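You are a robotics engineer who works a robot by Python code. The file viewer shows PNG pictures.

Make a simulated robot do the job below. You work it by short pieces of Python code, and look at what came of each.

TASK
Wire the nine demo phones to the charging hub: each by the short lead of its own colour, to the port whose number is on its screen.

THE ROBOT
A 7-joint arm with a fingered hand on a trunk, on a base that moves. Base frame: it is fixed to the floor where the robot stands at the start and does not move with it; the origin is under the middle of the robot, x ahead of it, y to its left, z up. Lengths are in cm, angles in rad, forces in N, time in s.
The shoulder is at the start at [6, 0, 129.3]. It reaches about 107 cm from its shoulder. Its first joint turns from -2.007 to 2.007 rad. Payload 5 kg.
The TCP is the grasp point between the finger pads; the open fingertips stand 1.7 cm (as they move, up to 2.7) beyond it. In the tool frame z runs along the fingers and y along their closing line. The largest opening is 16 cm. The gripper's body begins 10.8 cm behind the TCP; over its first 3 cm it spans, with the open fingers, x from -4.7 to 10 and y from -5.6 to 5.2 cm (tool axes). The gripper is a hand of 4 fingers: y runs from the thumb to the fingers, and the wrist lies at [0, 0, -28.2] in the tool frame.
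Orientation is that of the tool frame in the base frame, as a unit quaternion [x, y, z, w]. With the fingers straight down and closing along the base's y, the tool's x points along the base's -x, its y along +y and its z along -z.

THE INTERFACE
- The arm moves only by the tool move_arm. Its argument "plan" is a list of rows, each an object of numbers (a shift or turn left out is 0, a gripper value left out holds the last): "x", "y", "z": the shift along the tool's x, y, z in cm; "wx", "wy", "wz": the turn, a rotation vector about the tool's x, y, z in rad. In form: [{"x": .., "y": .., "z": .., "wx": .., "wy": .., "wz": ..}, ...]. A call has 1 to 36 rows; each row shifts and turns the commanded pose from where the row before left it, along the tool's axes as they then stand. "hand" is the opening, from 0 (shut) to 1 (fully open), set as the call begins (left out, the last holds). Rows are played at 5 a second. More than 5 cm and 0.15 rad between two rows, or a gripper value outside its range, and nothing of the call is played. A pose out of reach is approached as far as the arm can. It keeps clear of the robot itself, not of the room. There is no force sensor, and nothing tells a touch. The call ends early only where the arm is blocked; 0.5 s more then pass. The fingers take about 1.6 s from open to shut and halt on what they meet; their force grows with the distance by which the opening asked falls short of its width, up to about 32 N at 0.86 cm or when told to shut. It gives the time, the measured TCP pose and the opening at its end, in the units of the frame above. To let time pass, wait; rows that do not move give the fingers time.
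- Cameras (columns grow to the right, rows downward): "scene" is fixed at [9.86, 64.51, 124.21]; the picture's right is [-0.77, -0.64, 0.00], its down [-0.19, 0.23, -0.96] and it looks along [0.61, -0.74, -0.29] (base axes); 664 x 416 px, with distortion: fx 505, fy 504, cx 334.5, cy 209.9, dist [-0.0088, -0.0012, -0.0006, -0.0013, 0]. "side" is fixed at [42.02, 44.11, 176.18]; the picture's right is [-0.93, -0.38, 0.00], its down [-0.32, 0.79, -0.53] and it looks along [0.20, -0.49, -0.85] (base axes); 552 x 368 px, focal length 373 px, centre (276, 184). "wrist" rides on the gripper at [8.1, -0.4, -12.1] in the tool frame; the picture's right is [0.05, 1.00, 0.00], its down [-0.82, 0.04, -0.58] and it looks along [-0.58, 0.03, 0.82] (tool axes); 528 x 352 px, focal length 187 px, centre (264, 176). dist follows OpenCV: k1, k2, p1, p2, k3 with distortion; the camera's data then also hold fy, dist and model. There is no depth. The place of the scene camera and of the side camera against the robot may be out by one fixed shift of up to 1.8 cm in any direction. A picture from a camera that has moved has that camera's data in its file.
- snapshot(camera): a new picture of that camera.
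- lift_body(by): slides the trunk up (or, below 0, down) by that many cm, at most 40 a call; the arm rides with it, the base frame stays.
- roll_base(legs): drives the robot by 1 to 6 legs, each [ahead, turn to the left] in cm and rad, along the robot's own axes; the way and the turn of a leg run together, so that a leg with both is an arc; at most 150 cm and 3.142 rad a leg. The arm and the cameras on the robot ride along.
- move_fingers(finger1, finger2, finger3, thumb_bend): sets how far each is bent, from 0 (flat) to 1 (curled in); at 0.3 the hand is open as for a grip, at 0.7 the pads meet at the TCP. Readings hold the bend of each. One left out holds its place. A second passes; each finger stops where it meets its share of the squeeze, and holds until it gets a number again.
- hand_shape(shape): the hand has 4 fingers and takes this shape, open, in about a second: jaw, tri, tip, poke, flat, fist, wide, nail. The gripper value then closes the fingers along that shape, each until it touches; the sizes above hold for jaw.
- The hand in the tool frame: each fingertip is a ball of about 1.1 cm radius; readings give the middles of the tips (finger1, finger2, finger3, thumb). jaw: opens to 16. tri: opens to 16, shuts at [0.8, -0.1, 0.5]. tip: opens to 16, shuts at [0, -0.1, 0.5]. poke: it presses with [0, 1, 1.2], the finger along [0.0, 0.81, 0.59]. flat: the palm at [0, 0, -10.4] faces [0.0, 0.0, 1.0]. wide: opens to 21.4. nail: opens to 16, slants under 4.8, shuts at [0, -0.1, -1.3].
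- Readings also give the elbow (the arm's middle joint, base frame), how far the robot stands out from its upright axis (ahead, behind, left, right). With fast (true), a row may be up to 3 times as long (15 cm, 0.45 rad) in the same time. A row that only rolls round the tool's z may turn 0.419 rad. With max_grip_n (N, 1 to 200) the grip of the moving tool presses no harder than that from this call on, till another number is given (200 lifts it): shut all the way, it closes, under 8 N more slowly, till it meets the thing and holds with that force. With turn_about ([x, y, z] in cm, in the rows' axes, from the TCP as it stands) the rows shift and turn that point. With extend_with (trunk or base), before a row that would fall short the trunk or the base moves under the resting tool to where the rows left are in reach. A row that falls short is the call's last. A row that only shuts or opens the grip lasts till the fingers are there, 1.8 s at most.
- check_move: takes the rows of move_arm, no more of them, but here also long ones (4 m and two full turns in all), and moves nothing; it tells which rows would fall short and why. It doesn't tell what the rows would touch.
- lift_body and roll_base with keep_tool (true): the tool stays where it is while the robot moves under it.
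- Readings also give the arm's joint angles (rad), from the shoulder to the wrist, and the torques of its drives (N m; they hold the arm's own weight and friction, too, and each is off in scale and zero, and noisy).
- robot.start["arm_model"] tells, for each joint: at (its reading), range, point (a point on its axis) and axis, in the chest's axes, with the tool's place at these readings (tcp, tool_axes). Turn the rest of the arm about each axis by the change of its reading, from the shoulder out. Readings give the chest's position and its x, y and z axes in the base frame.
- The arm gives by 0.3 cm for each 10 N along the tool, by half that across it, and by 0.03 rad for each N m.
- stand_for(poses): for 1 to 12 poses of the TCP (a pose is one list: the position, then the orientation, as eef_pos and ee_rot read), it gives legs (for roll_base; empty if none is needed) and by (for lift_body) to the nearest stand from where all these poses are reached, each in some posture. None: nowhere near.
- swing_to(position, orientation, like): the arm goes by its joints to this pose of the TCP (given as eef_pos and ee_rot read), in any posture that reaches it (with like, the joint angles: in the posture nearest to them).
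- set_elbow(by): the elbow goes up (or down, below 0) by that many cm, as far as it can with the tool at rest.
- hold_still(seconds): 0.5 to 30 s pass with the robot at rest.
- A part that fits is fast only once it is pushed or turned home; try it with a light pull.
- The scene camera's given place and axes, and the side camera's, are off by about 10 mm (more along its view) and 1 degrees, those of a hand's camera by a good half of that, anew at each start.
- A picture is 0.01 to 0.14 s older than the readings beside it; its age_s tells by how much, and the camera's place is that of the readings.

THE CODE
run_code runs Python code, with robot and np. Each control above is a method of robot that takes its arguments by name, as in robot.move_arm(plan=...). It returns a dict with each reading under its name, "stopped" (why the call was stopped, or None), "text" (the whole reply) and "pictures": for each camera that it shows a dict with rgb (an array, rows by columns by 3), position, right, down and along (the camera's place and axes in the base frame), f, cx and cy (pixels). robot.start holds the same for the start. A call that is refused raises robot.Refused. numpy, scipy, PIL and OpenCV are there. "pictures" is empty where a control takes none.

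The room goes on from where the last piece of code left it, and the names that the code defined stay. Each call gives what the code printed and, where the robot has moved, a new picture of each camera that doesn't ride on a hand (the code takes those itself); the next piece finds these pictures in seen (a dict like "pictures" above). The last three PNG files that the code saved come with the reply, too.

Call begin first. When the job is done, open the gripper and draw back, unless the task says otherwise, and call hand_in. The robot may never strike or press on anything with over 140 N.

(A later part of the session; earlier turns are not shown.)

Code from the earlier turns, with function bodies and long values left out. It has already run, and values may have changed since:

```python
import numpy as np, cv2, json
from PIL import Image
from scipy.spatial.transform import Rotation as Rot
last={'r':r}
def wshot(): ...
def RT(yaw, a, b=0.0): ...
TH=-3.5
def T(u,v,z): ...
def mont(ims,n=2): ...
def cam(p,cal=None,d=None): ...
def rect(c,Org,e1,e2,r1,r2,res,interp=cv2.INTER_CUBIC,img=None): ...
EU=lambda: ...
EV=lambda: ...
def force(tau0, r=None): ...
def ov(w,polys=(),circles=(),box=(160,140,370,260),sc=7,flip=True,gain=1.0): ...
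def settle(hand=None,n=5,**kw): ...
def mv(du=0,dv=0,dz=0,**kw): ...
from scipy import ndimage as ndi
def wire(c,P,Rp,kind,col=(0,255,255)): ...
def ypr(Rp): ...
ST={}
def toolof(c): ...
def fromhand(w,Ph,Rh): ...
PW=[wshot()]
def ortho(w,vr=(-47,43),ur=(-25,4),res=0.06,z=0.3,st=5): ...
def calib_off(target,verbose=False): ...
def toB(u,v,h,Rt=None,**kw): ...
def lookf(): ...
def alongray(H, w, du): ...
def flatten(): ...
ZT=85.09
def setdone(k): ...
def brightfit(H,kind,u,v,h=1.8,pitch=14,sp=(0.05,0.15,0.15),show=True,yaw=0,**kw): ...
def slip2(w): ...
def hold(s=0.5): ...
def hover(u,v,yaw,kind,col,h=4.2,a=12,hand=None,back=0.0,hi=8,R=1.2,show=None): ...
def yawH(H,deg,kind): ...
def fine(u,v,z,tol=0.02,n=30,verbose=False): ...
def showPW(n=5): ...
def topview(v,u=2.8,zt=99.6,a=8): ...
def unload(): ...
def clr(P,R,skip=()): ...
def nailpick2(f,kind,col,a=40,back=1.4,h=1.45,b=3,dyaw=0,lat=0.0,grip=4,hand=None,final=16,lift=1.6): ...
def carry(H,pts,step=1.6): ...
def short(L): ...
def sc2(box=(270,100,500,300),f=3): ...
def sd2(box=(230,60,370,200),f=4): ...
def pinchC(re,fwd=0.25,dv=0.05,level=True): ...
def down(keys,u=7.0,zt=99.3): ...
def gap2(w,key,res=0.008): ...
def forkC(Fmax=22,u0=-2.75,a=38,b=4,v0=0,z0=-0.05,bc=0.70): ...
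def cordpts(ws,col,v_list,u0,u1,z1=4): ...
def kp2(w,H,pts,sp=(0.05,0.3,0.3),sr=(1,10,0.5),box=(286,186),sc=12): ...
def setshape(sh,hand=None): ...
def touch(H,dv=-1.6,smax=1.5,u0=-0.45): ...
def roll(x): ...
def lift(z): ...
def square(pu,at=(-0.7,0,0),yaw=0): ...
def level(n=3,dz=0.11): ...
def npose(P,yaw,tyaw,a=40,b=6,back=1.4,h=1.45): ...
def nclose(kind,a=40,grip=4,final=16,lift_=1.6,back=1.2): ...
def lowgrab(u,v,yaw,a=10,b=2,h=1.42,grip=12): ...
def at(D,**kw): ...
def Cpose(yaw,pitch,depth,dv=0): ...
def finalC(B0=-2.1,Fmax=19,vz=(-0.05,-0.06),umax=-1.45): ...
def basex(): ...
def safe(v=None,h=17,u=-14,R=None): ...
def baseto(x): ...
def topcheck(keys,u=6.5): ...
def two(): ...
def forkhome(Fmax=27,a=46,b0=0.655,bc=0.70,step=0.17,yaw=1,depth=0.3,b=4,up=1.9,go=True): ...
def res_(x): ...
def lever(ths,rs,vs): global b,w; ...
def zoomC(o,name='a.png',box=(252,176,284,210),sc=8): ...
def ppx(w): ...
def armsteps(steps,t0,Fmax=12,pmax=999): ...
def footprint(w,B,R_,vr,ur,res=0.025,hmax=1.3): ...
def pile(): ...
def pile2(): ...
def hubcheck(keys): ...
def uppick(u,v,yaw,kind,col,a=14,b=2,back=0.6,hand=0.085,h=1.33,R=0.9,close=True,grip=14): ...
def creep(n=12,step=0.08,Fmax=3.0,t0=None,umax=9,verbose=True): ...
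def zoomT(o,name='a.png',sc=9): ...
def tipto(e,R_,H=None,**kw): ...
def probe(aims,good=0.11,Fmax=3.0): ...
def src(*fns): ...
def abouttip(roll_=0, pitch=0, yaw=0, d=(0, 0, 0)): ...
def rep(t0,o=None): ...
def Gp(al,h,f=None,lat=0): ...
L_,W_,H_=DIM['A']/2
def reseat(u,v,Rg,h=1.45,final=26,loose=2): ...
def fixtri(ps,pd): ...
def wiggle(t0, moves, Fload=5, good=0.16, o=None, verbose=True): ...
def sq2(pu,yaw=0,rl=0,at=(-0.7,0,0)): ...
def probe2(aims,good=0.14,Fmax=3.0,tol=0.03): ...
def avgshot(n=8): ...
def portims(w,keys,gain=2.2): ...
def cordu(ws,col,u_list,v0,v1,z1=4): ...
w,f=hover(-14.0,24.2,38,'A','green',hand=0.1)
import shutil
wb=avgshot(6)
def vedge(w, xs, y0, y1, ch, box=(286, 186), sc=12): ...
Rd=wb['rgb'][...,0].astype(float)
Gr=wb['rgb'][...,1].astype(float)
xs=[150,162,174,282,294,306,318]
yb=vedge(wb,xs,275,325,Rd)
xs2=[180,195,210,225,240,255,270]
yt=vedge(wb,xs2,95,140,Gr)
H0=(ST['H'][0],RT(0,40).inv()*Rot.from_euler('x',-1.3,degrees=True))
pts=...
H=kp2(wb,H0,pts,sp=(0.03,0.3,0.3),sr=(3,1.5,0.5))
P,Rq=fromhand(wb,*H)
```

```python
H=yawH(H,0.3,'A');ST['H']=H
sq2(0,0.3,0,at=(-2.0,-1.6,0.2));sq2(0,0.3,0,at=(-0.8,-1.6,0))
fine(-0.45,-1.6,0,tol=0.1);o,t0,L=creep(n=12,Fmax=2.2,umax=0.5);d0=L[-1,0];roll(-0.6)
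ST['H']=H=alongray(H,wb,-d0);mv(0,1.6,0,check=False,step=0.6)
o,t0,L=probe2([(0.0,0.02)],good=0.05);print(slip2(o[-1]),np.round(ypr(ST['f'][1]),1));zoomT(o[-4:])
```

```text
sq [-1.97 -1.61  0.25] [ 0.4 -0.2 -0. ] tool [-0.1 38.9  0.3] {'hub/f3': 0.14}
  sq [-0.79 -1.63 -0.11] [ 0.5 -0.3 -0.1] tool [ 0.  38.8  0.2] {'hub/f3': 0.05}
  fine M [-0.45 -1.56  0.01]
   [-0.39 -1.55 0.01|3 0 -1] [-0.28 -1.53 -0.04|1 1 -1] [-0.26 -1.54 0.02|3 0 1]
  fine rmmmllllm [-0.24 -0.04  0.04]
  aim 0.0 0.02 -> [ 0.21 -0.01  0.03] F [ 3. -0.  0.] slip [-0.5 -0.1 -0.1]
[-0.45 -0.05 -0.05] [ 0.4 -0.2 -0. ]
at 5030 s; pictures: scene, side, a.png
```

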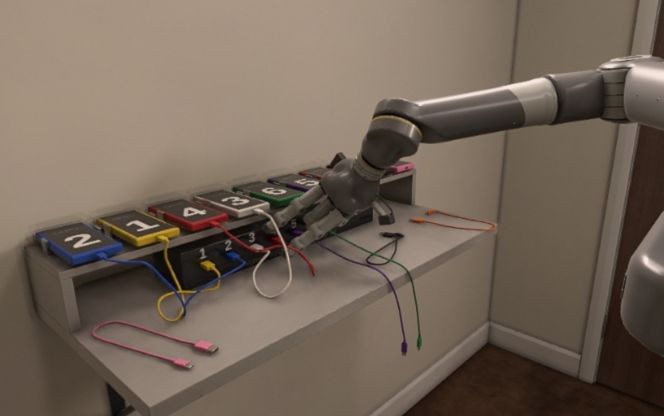

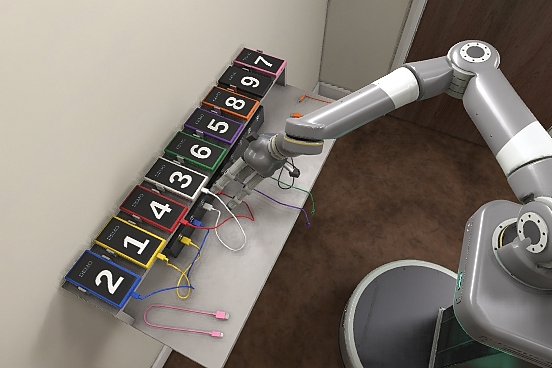

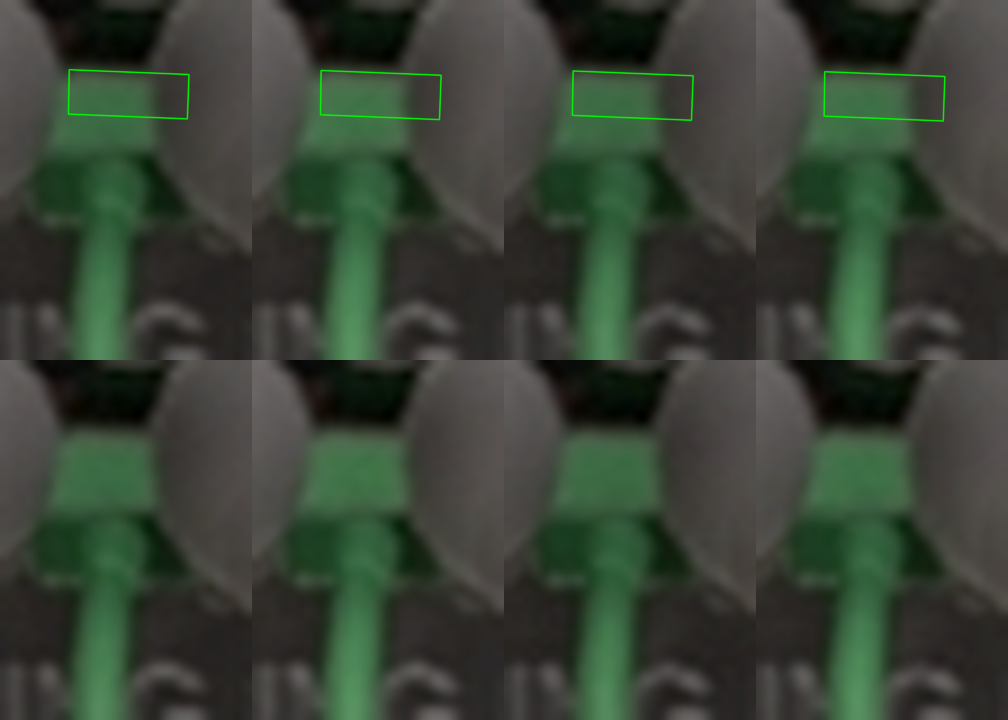

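```python
def pushin(t0,Fmax=14,umax=0.6,n=10,step=0.08,e0=None,gain=0.6,o=None):
    o=[] if o is None else o;e=ST['e'];e0=e.copy() if e0 is None else e0;S=''
    for i in range(n):
        mv(step,np.clip(-gain*(e[1]-e0[1]),-0.04,0.04),np.clip(-gain*(e[2]-e0[2]),-0.04,0.04),check=False);w,e=lookf();F=force(t0);o.append(w);s_=slip2(w)
        print('  %.2f %.2f %.2f | F %.1f %.1f %.1f | slip %.1f %.1f %.1f'%(*e,*F,*s_))
        if F[0]>Fmax or e[0]>umax: break
    return o,e,F
o,e,F=pushin(t0,Fmax=13,umax=0.62,e0=np.array([0,0.0,0.0]));PW[:]=o;showPW(6);p,R=toolof(cam(o[-1]));print(clr(p,R))
```

```text
0.22 -0.01 0.04 | F -0.0 -0.7 1.0 | slip -0.5 -0.0 -0.0
  0.22 -0.02 0.03 | F 5.2 -0.1 -0.0 | slip -0.4 -0.0 -0.0
  0.22 -0.01 0.01 | F 4.2 -0.2 -0.9 | slip -0.2 -0.1 -0.0
  0.24 -0.01 -0.02 | F 7.2 0.4 -0.4 | slip 0.1 -0.0 -0.2
  0.32 -0.02 0.01 | F 7.2 -0.4 0.3 | slip -0.3 -0.1 -0.0
  0.37 -0.03 0.02 | F 9.3 -0.4 -0.7 | slip -0.7 0.0 -0.1
  0.38 -0.03 0.02 | F 9.8 0.7 -1.3 | slip -0.7 -0.0 0.0
  0.44 -0.01 -0.01 | F 11.0 0.9 0.1 | slip -0.5 -0.0 -0.1
  0.46 -0.01 0.02 | F 12.0 0.8 -0.3 | slip -0.7 -0.0 -0.1
  0.51 0.03 0.01 | F 13.9 2.1 -1.3 | slip -0.8 0.1 -0.2
{'hub/f3': 0.18, 'shelf/f3': 0.92, 'phones/f3': 1.32, 'plug HP5/f2': 0.34}
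at 5034 s; pictures: scene, side, a.png
```

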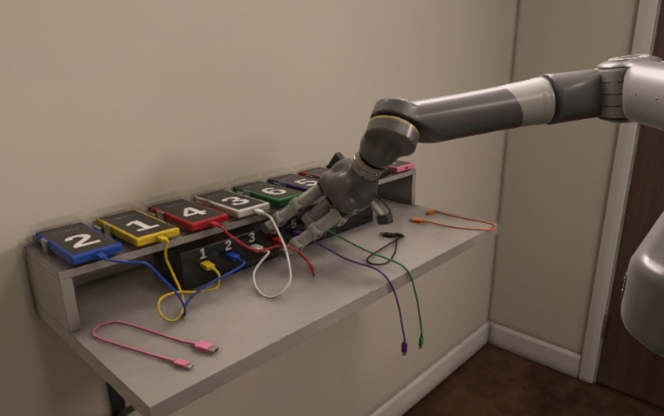

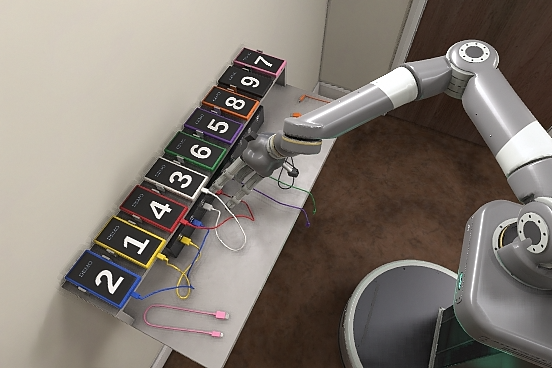

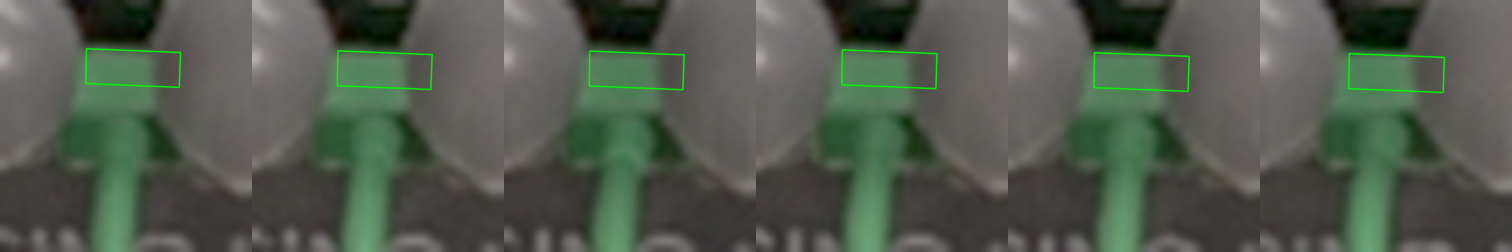

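```python
mv(-0.3,0,0,check=False);unload();settle(0.10,max_grip_n=32);flatten();mv(-1.5,0,0.9,check=False);mv(-1.5,0,1,check=False);baseto(0) if abs(basex())<2.5 else print(basex())
why,L=forkhome(a=48,depth=0.42,Fmax=25)
```

```text
idle [2.94, 12.41, -1.34] [-3.05, 12.6, -1.53]
  hang yaw 0 pitch 1 rear [-2.64  0.   -0.05] score 0.076
   far [-3.75 0.04 -0.05|1 0 2|2.53] [-3.60 0.05 -0.01|1 -1 2|2.49] [-3.57 0.12 -0.02|7 0 0|2.41] [-3.58 -0.10 -0.06|11 0 0|2.41] [-3.34 -0.19 0.08|10 -1 1|2.50] [-3.18 -0.11 -0.00|11 -0 -0|2.50] [-3.01 0.16 -0.21|20 7 -0|2.35] [-3.17 -0.12 0.02|16 2 1|2.40] [-2.93 0.09 0.07|18 1 -1|2.57] [-1.94 -0.00 -0.06|3 1 -1|3.56]
at 5062 s; pictures: scene, side, a.png
```

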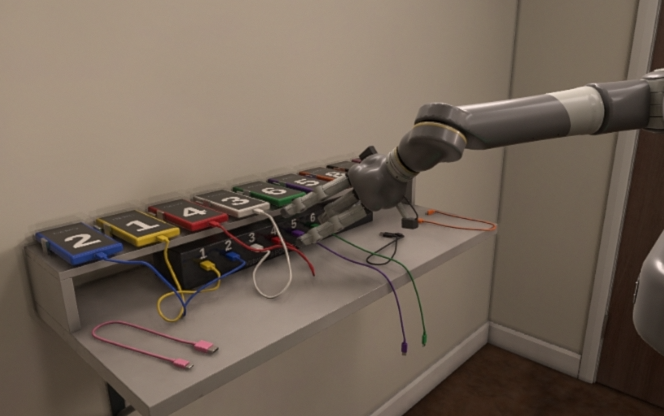

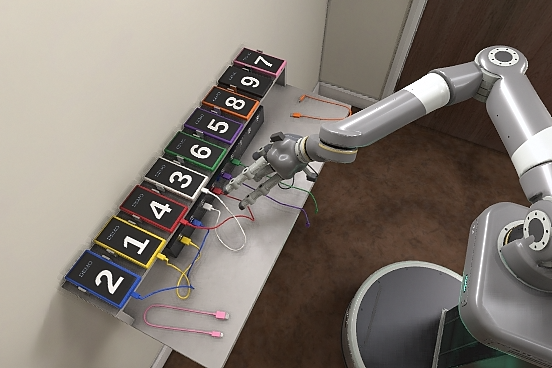

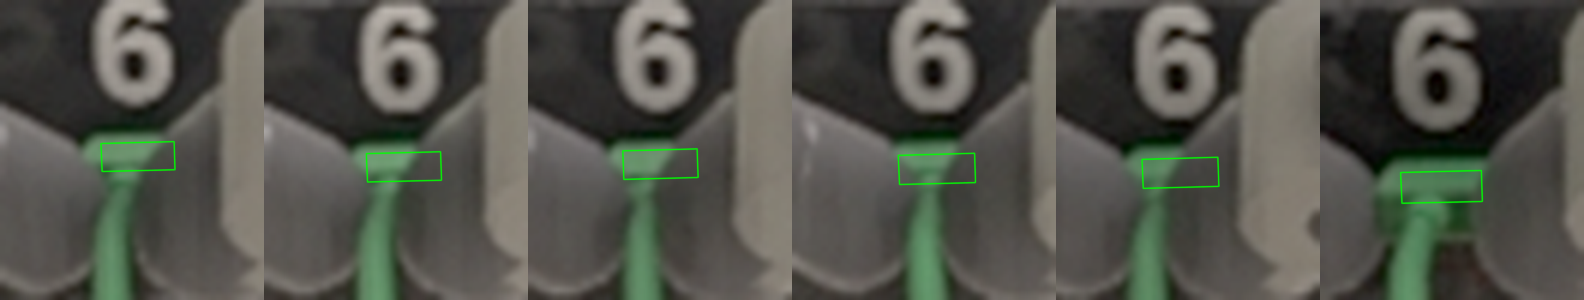

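```python
mv(0,-2.5,2,check=False,step=1);safe(h=17,u=-10,v=-10);setshape('nail',0.1);flatten();hubcheck(['HP5','HP6'])
```

```text
idle [3.0, 12.5, -1.55] [-3.03, 12.48, -1.4]
at 5079 s; pictures: scene, side, z1.png
```

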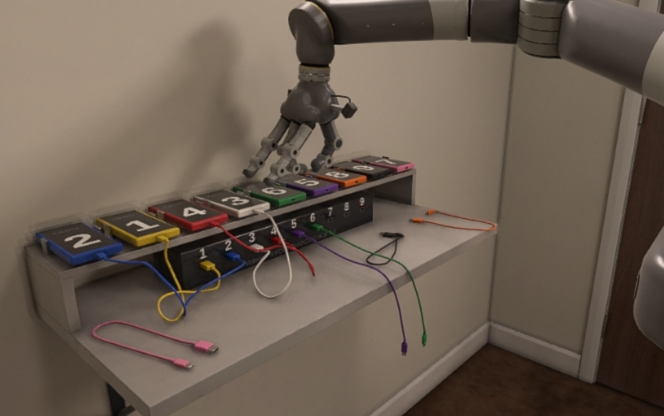

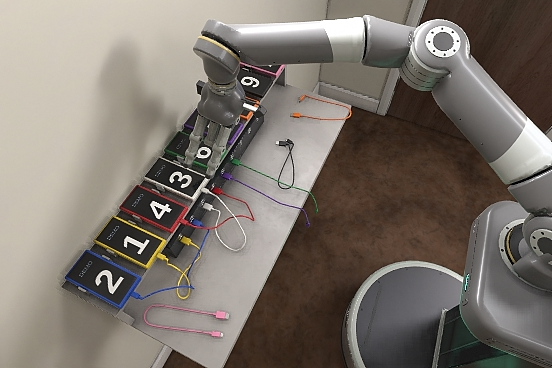

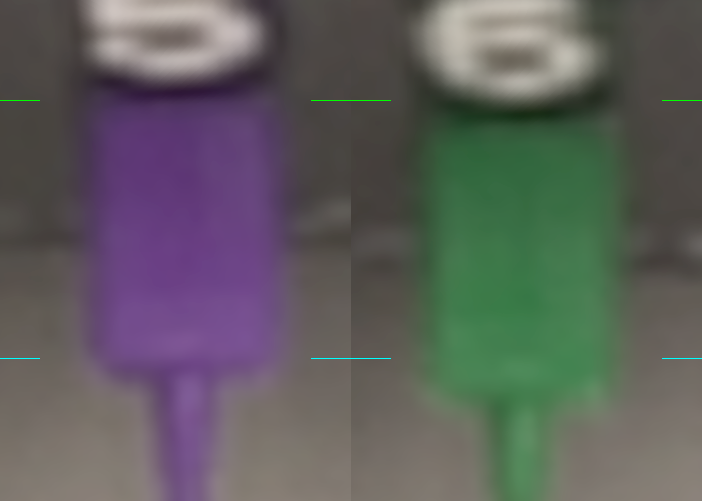

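```python
def hubrow(v,vr=None,u=2.0,name='z1.png',res=0.012):
    w,n=topview(v,u=u,zt=100.0,a=6);w=avgshot(5);vr=vr or (v-6.5,v+6.5)
    im=rect(cam(w),T(1.3,0,ZT+3.86+0.38),-EV(),-EU(),(-vr[1],-vr[0]),(-1.2,3.0),res)[0];im=np.uint8(255*(im/255.)**(1/1.3)).copy()
    for u_ in(0,2.1,2.3): y=int((u_+1.2)/res);im[y,::6]=(0,255,255)
    Image.fromarray(im).save(name);return w
w=hubrow(-2.5,vr=(-10,5))
```

```text
at 5081 s; pictures: scene, side, z1.png
```

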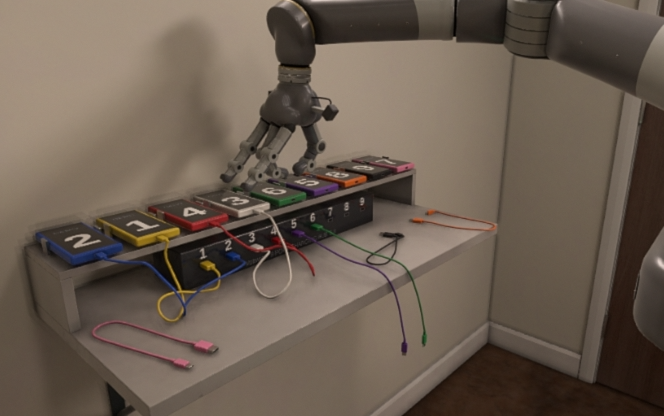

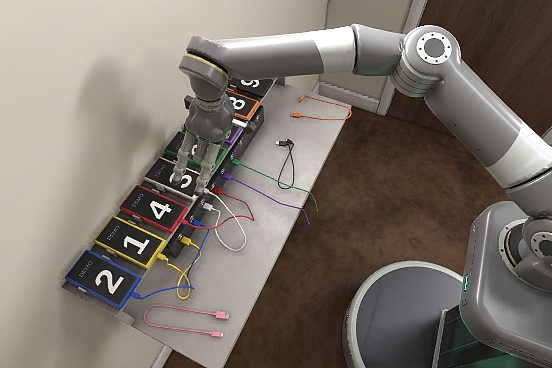

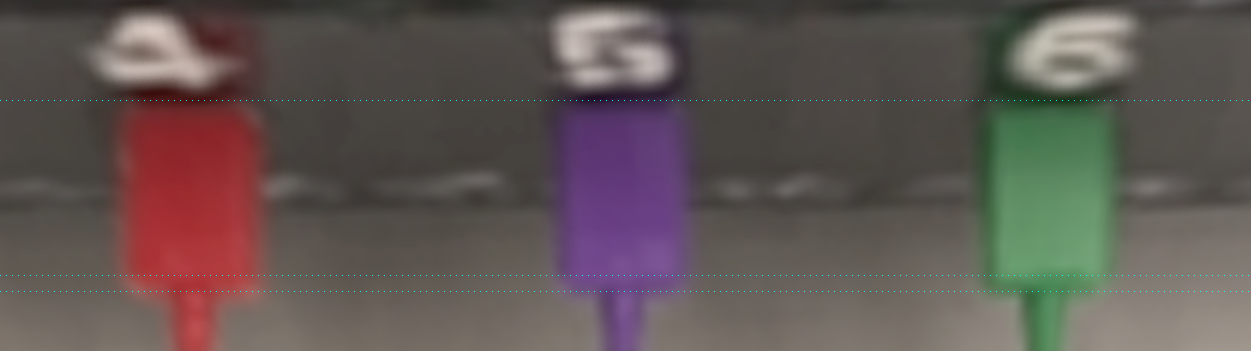

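```python
setdone('HP6')
safe(h=16,u=-10,v=-13,R=RT(TH+20,0));toB(-9,-11,9,RT(TH+70,4),step=2,rstep=0.1);hold();w=calib_off(None);w1=w
R_=RT(TH+72,10,9);B=T(-11.4,-14.2,ZT+1.4)
Image.fromarray(footprint(w,B,R_,vr=(-26,-2),ur=(-27,0),res=0.03,hmax=3)).save('a.png')
```

```text
at 5087 s; pictures: scene, side, a.png
```

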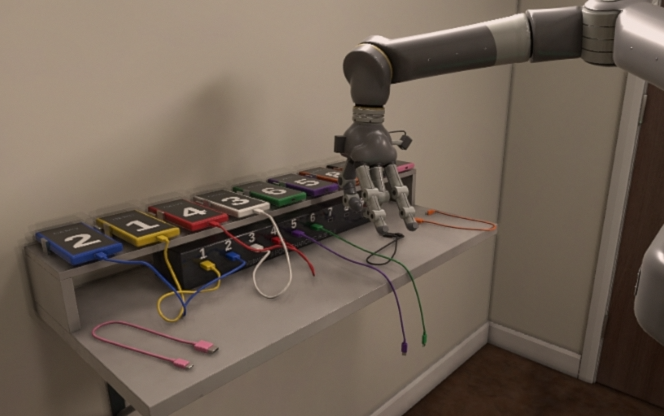

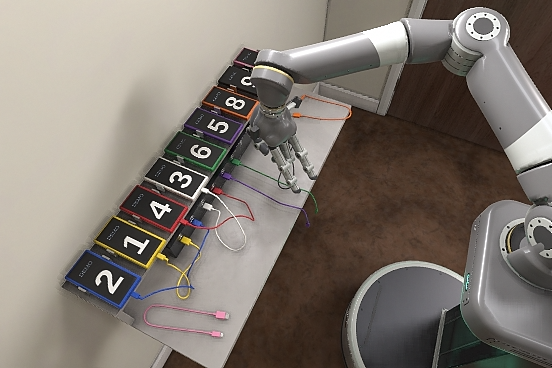

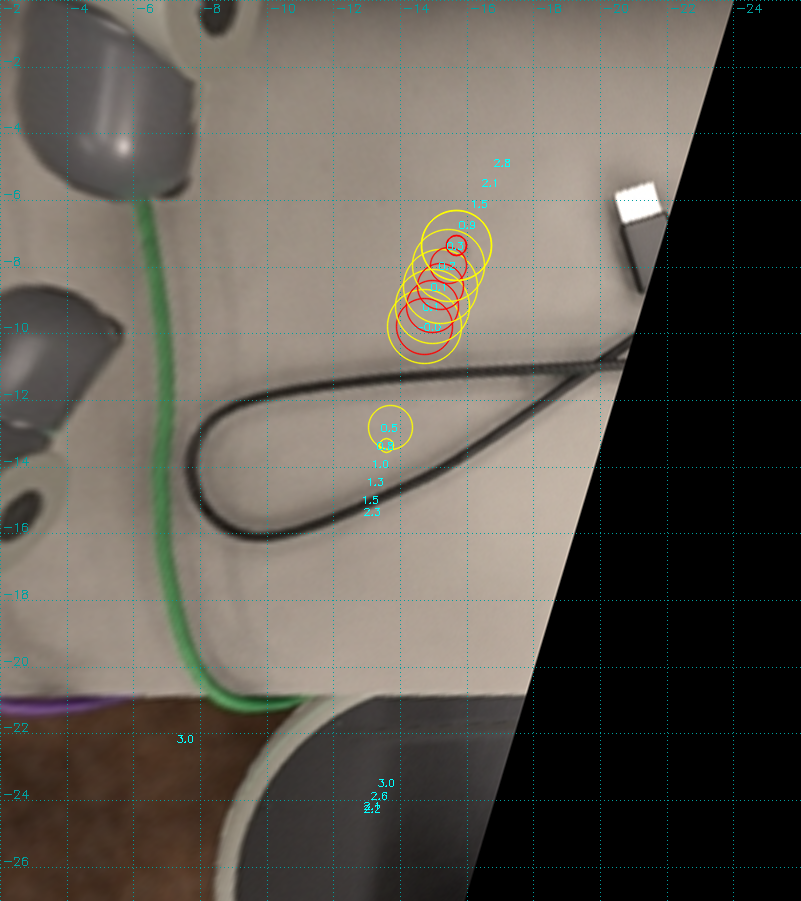

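```python
toB(-11.4,-12.8,5,RT(TH+76,10,3),step=1.5)
gap=lowgrab(-11.42,-12.8,76,a=10,b=3,h=1.36,grip=12);flatten()
ims=[]
if gap>0.15:
    toB(-11.4,-13.5,2.5,step=0.6,check=False);toB(-11.4,-17,4,RT(TH+70,10,3),step=1.0);toB(-11.4,-17,12,step=1.0);ims.append(sc2((300,100,500,330),2.5))
    toB(-12,-15,24,RT(TH+65,10,3),step=1.0);ims.append(sc2((300,100,500,330),2.5))
    Image.fromarray(np.hstack(ims)).save('z1.png')
```

```text
grab h 1.1600000000000001 Fz -1 gap 0.20
  idle [2.98, 12.59, -1.58] [-2.97, 12.5, -1.49]
at 5108 s; pictures: scene, side, a.png, z1.png
```

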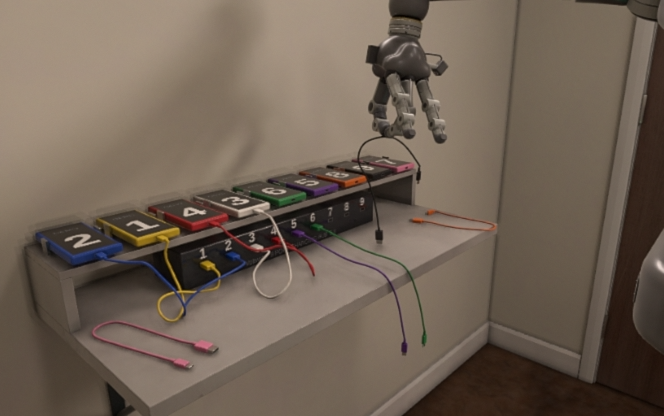

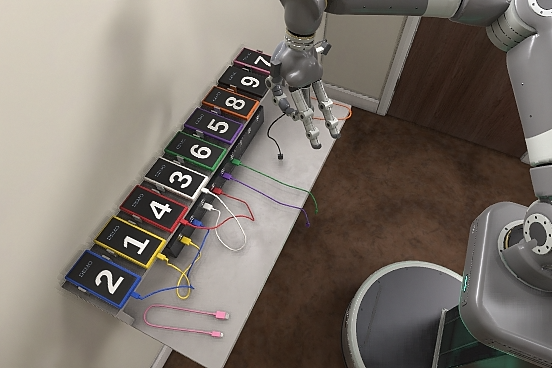

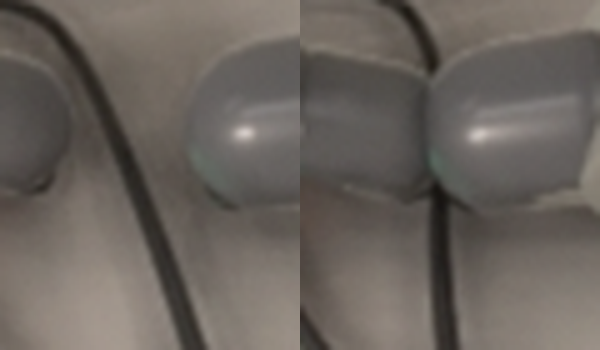

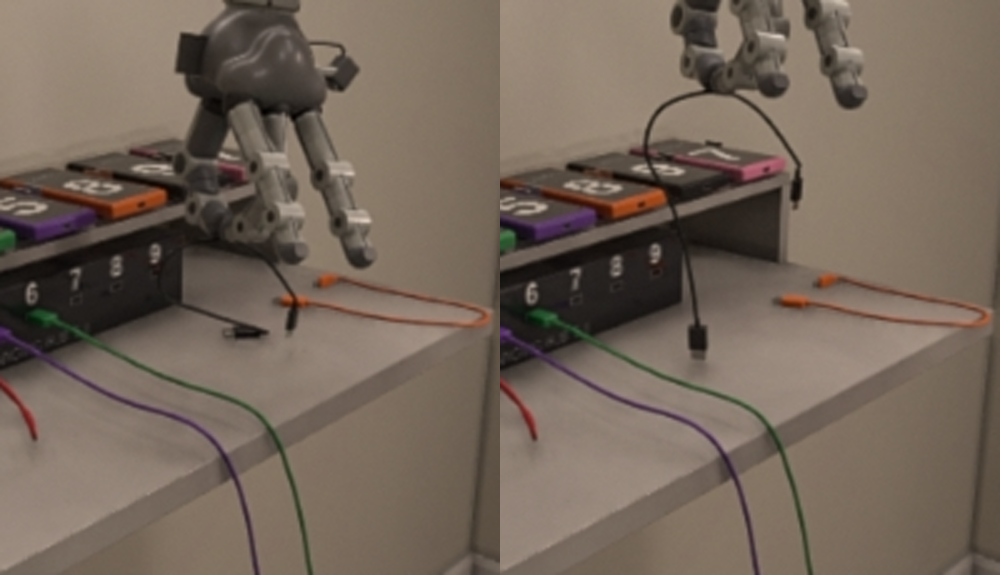

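```python
toB(-14,-12,37,RT(TH+60,10,3),step=1.5);toB(-12,15,37,RT(TH+65,10,3),step=2);toB(-10.5,23,29,RT(TH+72,10,3),step=1.5);hold(1.5)
Image.fromarray(np.hstack([sc2((120,80,340,380),2.5),cv2.resize(sd2((150,180,310,340),4),(750,750))])).save('a.png')
```

```text
at 5119 s; pictures: scene, side, a.png
```

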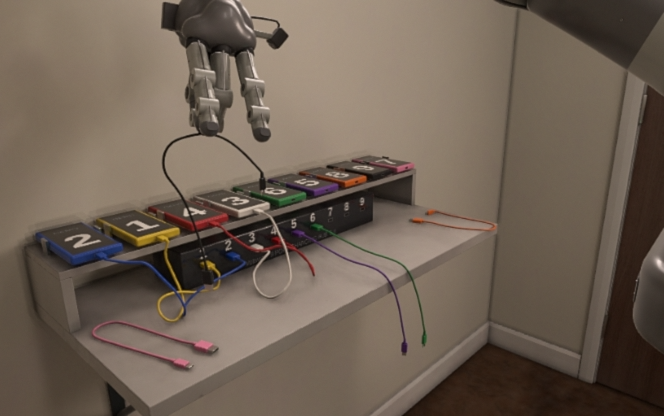

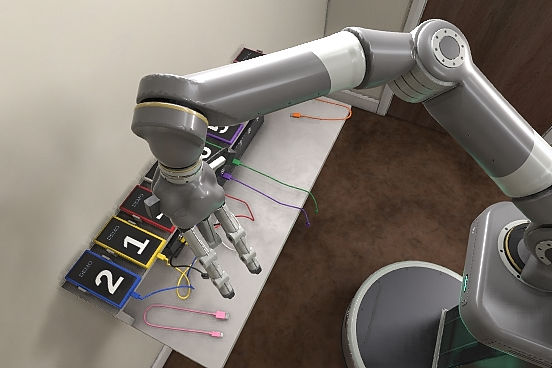

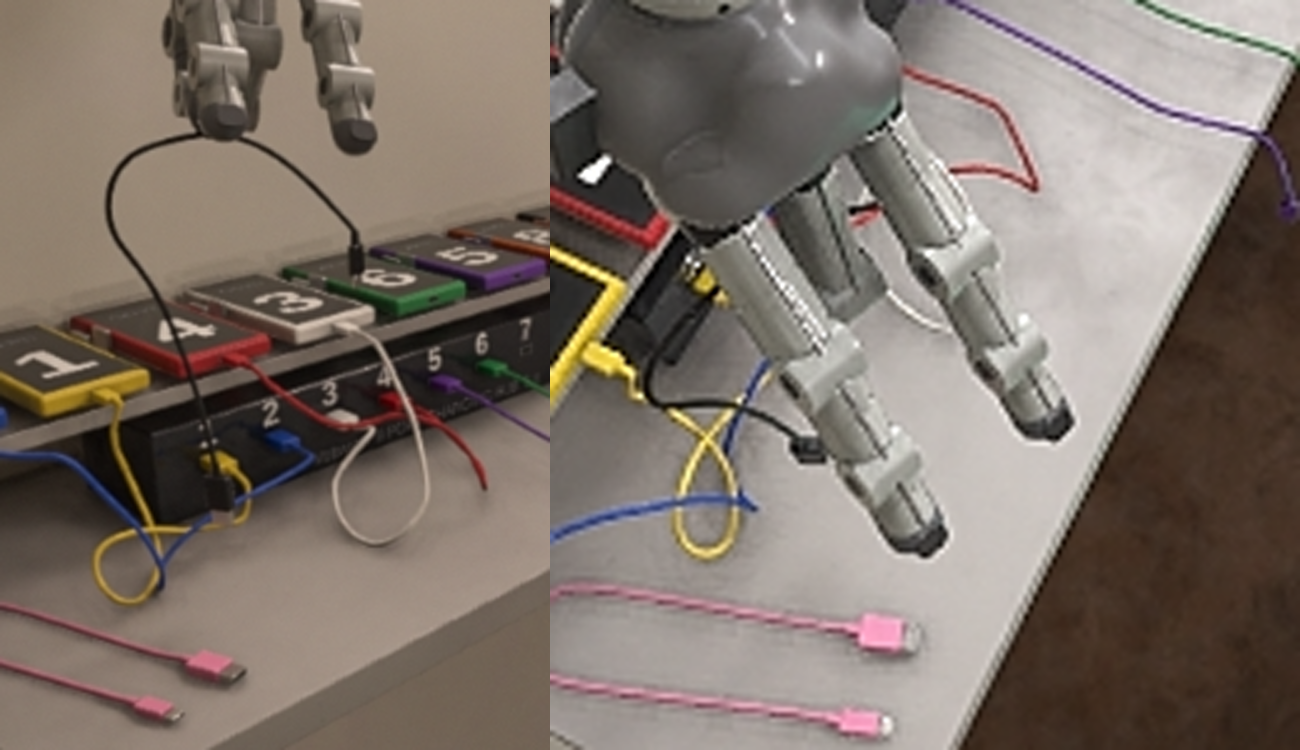

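```python
pa=fixtri((208.5,288),(209,277.5));print(pa.round(1));hA=29-pa[2];ims=[]
S_=lambda:sc2((130,130,380,390),2.2)
toB(-10,26,hA+0.6,step=1.0);hold(0.5);toB(-11.5,24,hA-0.5,step=0.6);toB(-15,20.5,hA-1.5,step=0.7);ims.append(S_())
toB(-19,16.5,hA-5,step=0.8);ims.append(S_())
toB(-22.5,13,hA-11,step=0.8);ims.append(S_())
Image.fromarray(np.hstack(ims)).save('a.png')
```

```text
[-10.   24.3   5.2]
at 5130 s; pictures: scene, side, a.png
```

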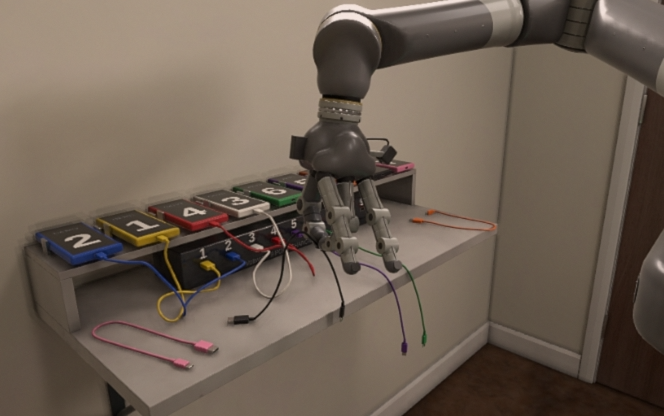

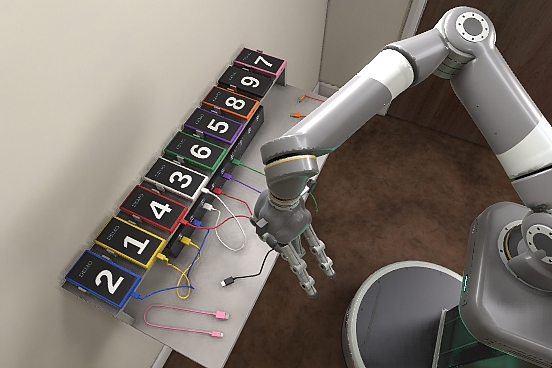

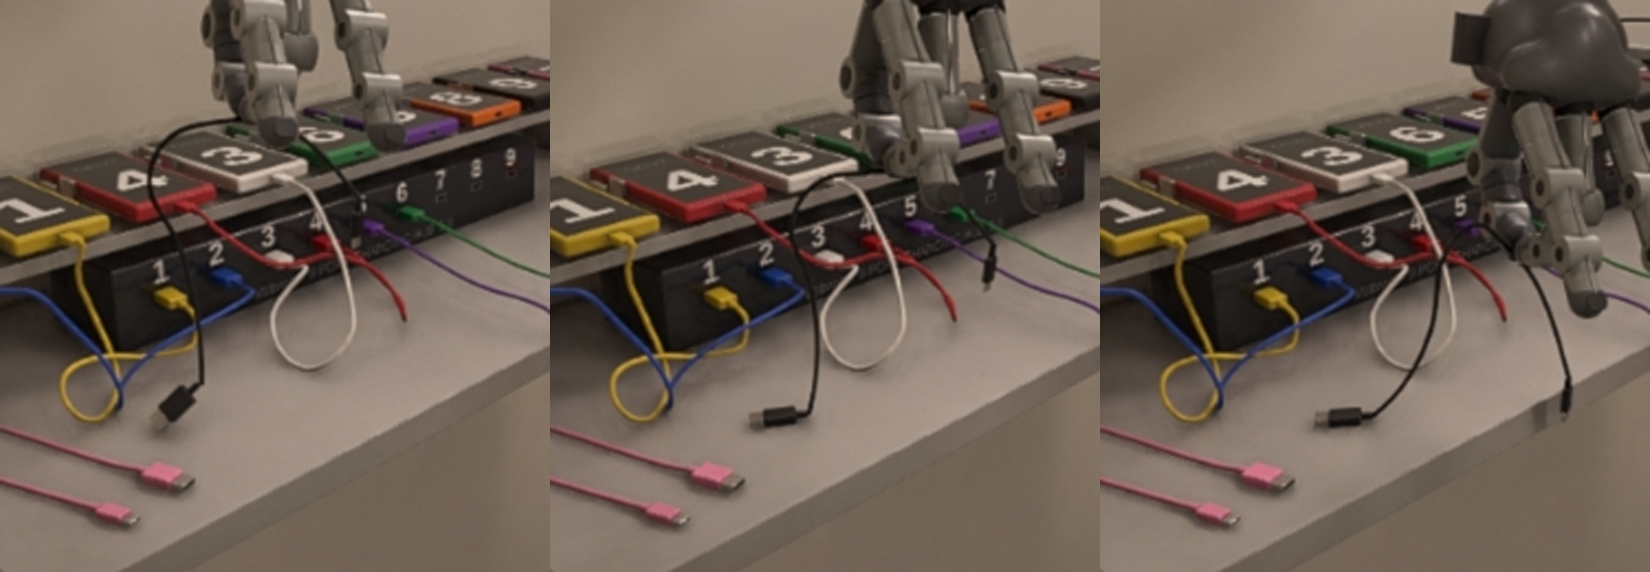

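```python
ims=[]
toB(-17,11,13,RT(TH+80,10,0),step=0.8);toB(-18,10.5,8,RT(TH+85,10,-5),step=0.8);ims.append(sc2((170,170,420,390),2.2))
toB(-20,9,2.2,RT(TH+90,10,-10),step=0.8);ims.append(sc2((170,170,420,390),2.2))
Image.fromarray(np.hstack(ims)).save('a.png');Image.fromarray(sd2((195,195,335,325),5)).save('z1.png')
```

```text
at 5136 s; pictures: scene, side, a.png, z1.png
```

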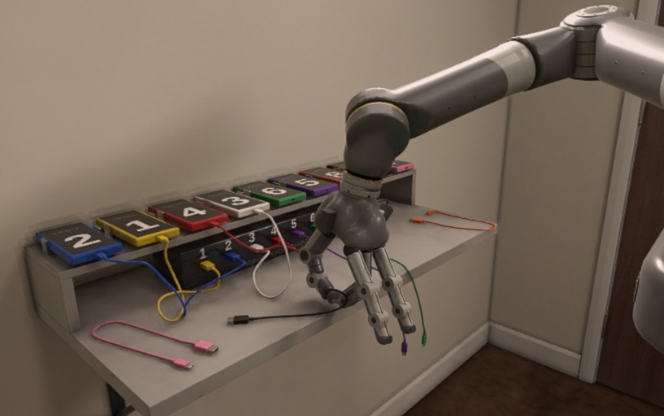

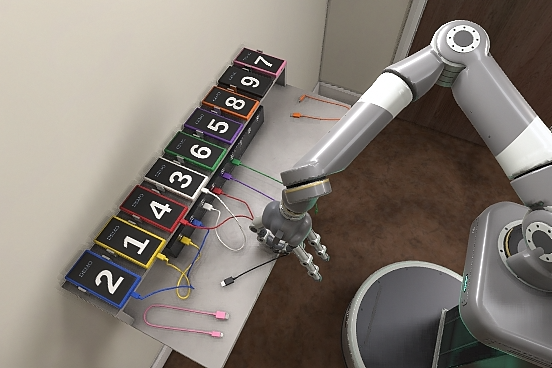

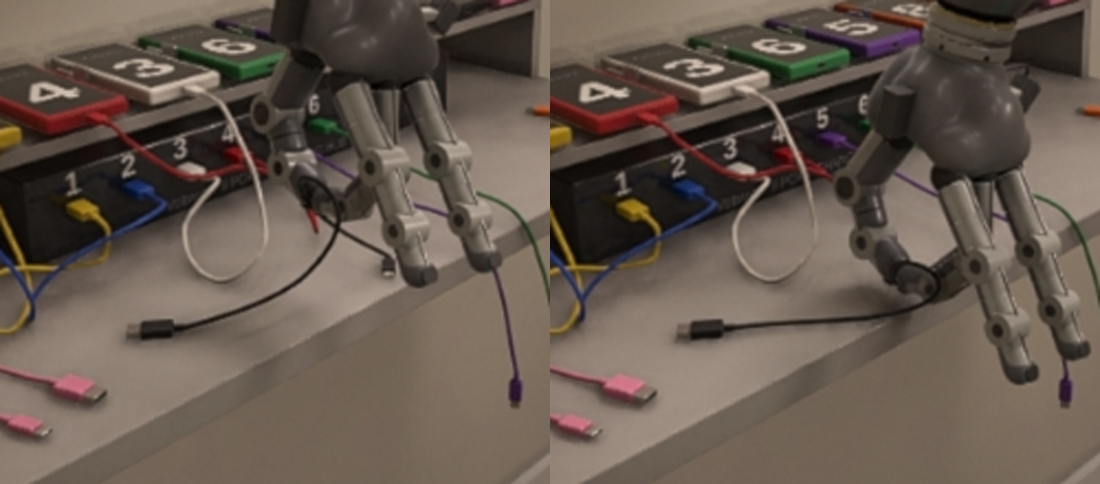

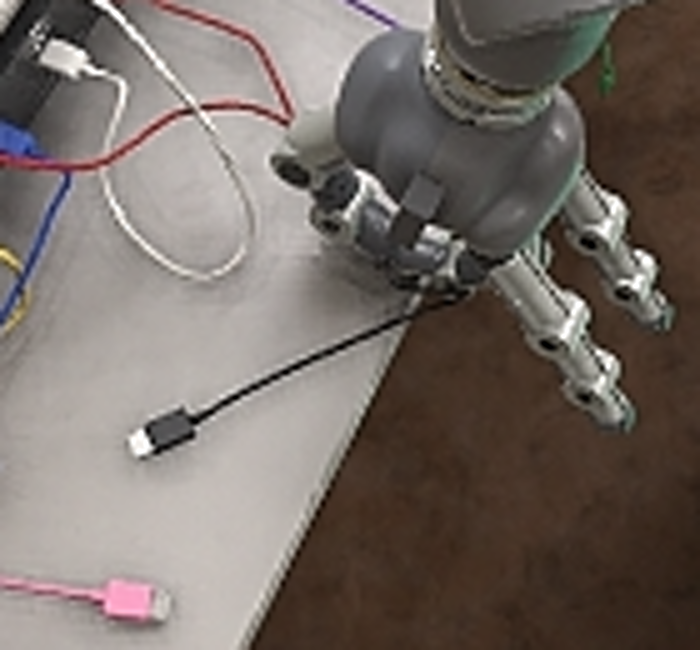

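```python
toB(-18.5,8,2.0,RT(TH+92,10,-6),step=0.6);settle(0.22,max_grip_n=32);flatten();hold(0.5);mv(0,0,6,step=1)
toB(-15,13,14,RT(TH+30,0),step=1.5);hold();w=calib_off(None);w1=w
Image.fromarray(ortho(w,vr=(-12,34),ur=(-28,-4),res=0.04,st=2)).save('a.png')
Image.fromarray(sc2((190,230,440,370),4)).save('z1.png')
```

```text
idle [3.02, 12.69, -1.57] [-2.99, 12.62, -1.7]
at 5146 s; pictures: scene, side, a.png, z1.png
```

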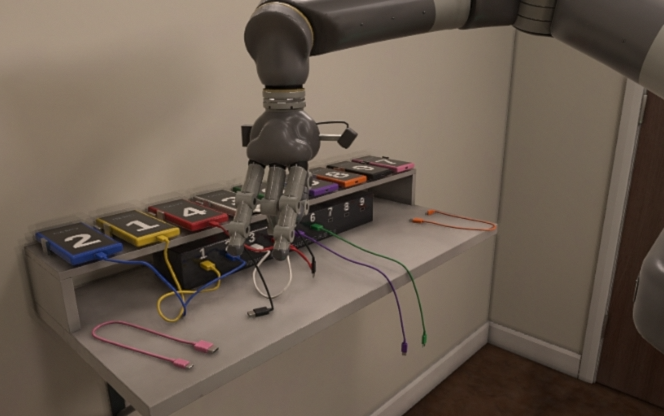

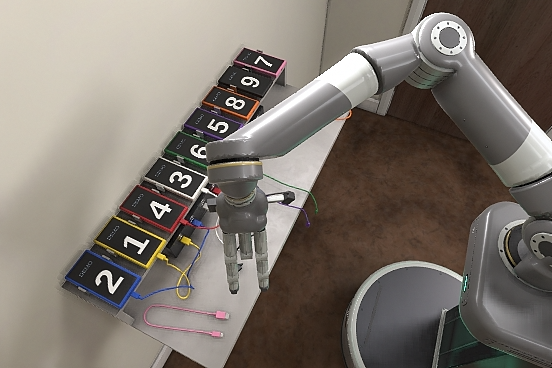

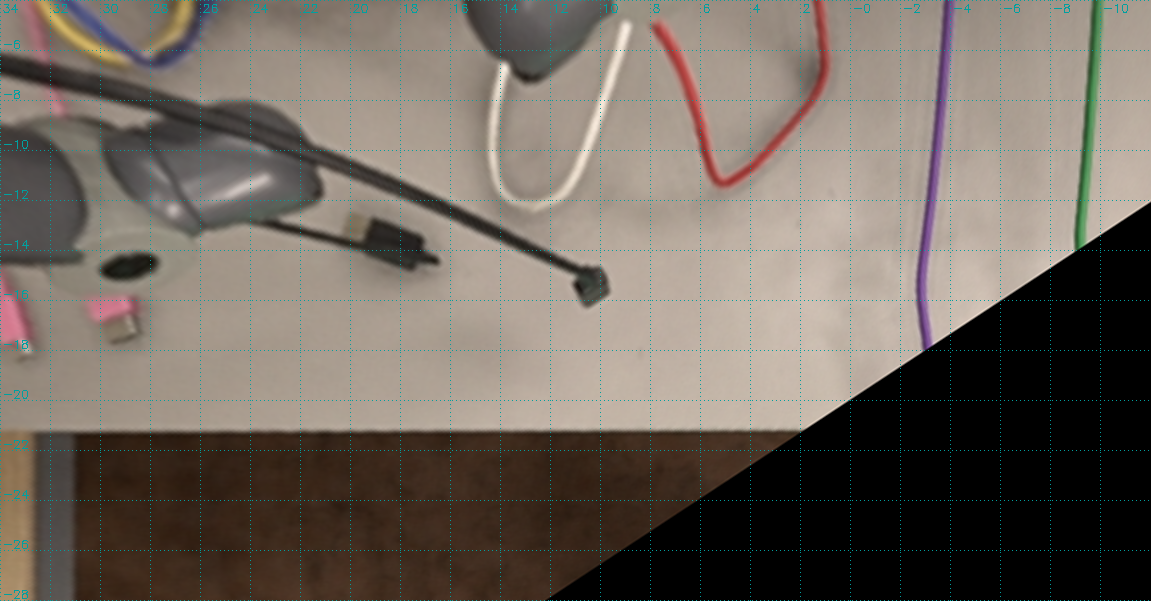

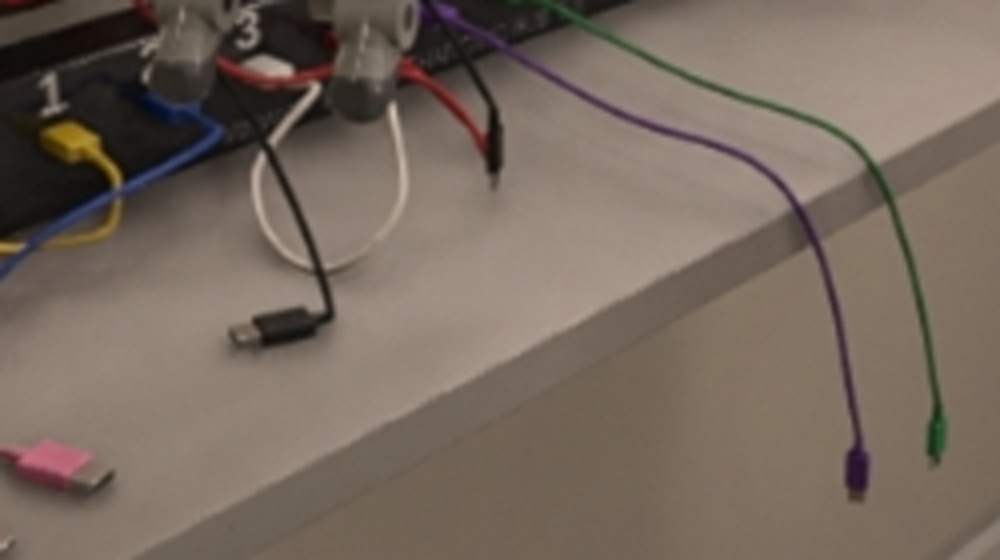

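```python
Image.fromarray(cv2.resize(w['rgb'][::-1,::-1],None,fx=2,fy=2,interpolation=cv2.INTER_CUBIC)).save('a.png')
Image.fromarray(sc2((200,130,360,340),4)).save('z1.png');print(last['r']['fingertips'])
```

```text
[[3.02, 12.69, -1.57], [0.01, 2.77, -1.14], [-2.99, 12.62, -1.7], [0.01, -3.14, -1.41]]
at 5146 s; pictures: a.png, z1.png
```

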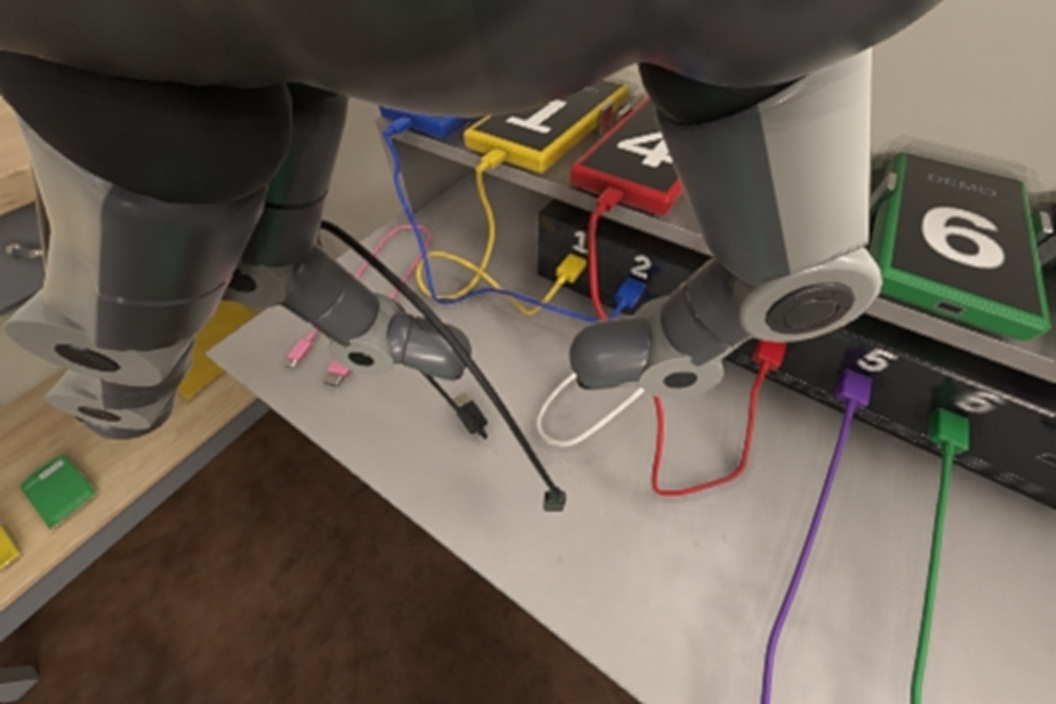

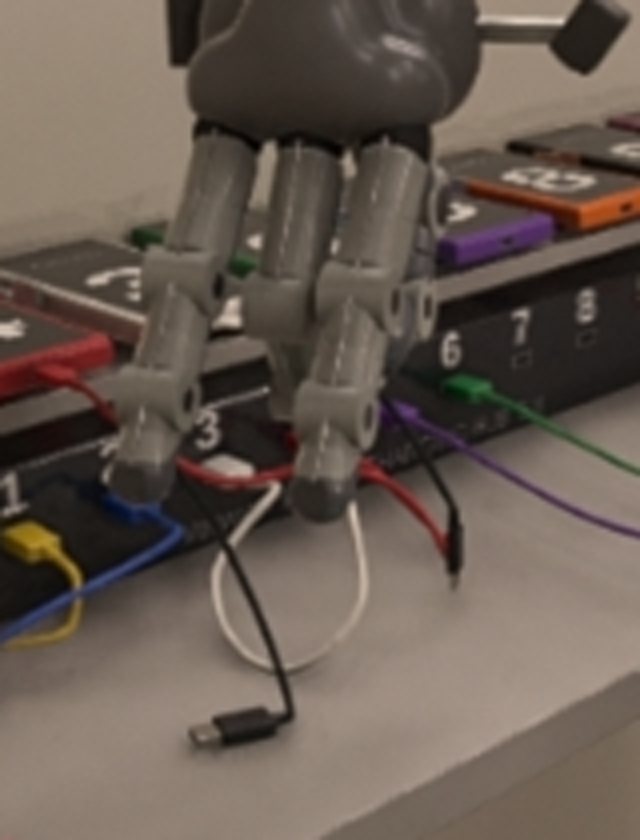

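```python
ims=[];S_=lambda:sc2((170,150,420,390),2.2)
toB(-12,15,13,RT(TH+75,5,0),step=0.8,rstep=0.06);toB(-15,14,8,RT(TH+75,5,0),step=0.8);ims.append(S_())
toB(-21.5,12.5,2.5,RT(TH+75,5,-5),step=0.8);ims.append(S_())
settle(0.6,max_grip_n=32);hold(0.5);ims.append(S_())
Image.fromarray(np.hstack(ims)).save('a.png');w=wshot();Image.fromarray(cv2.resize(w['rgb'][::-1,::-1],None,fx=2,fy=2,interpolation=cv2.INTER_CUBIC)).save('z1.png')
```

```text
at 5157 s; pictures: scene, side, a.png, z1.png
```

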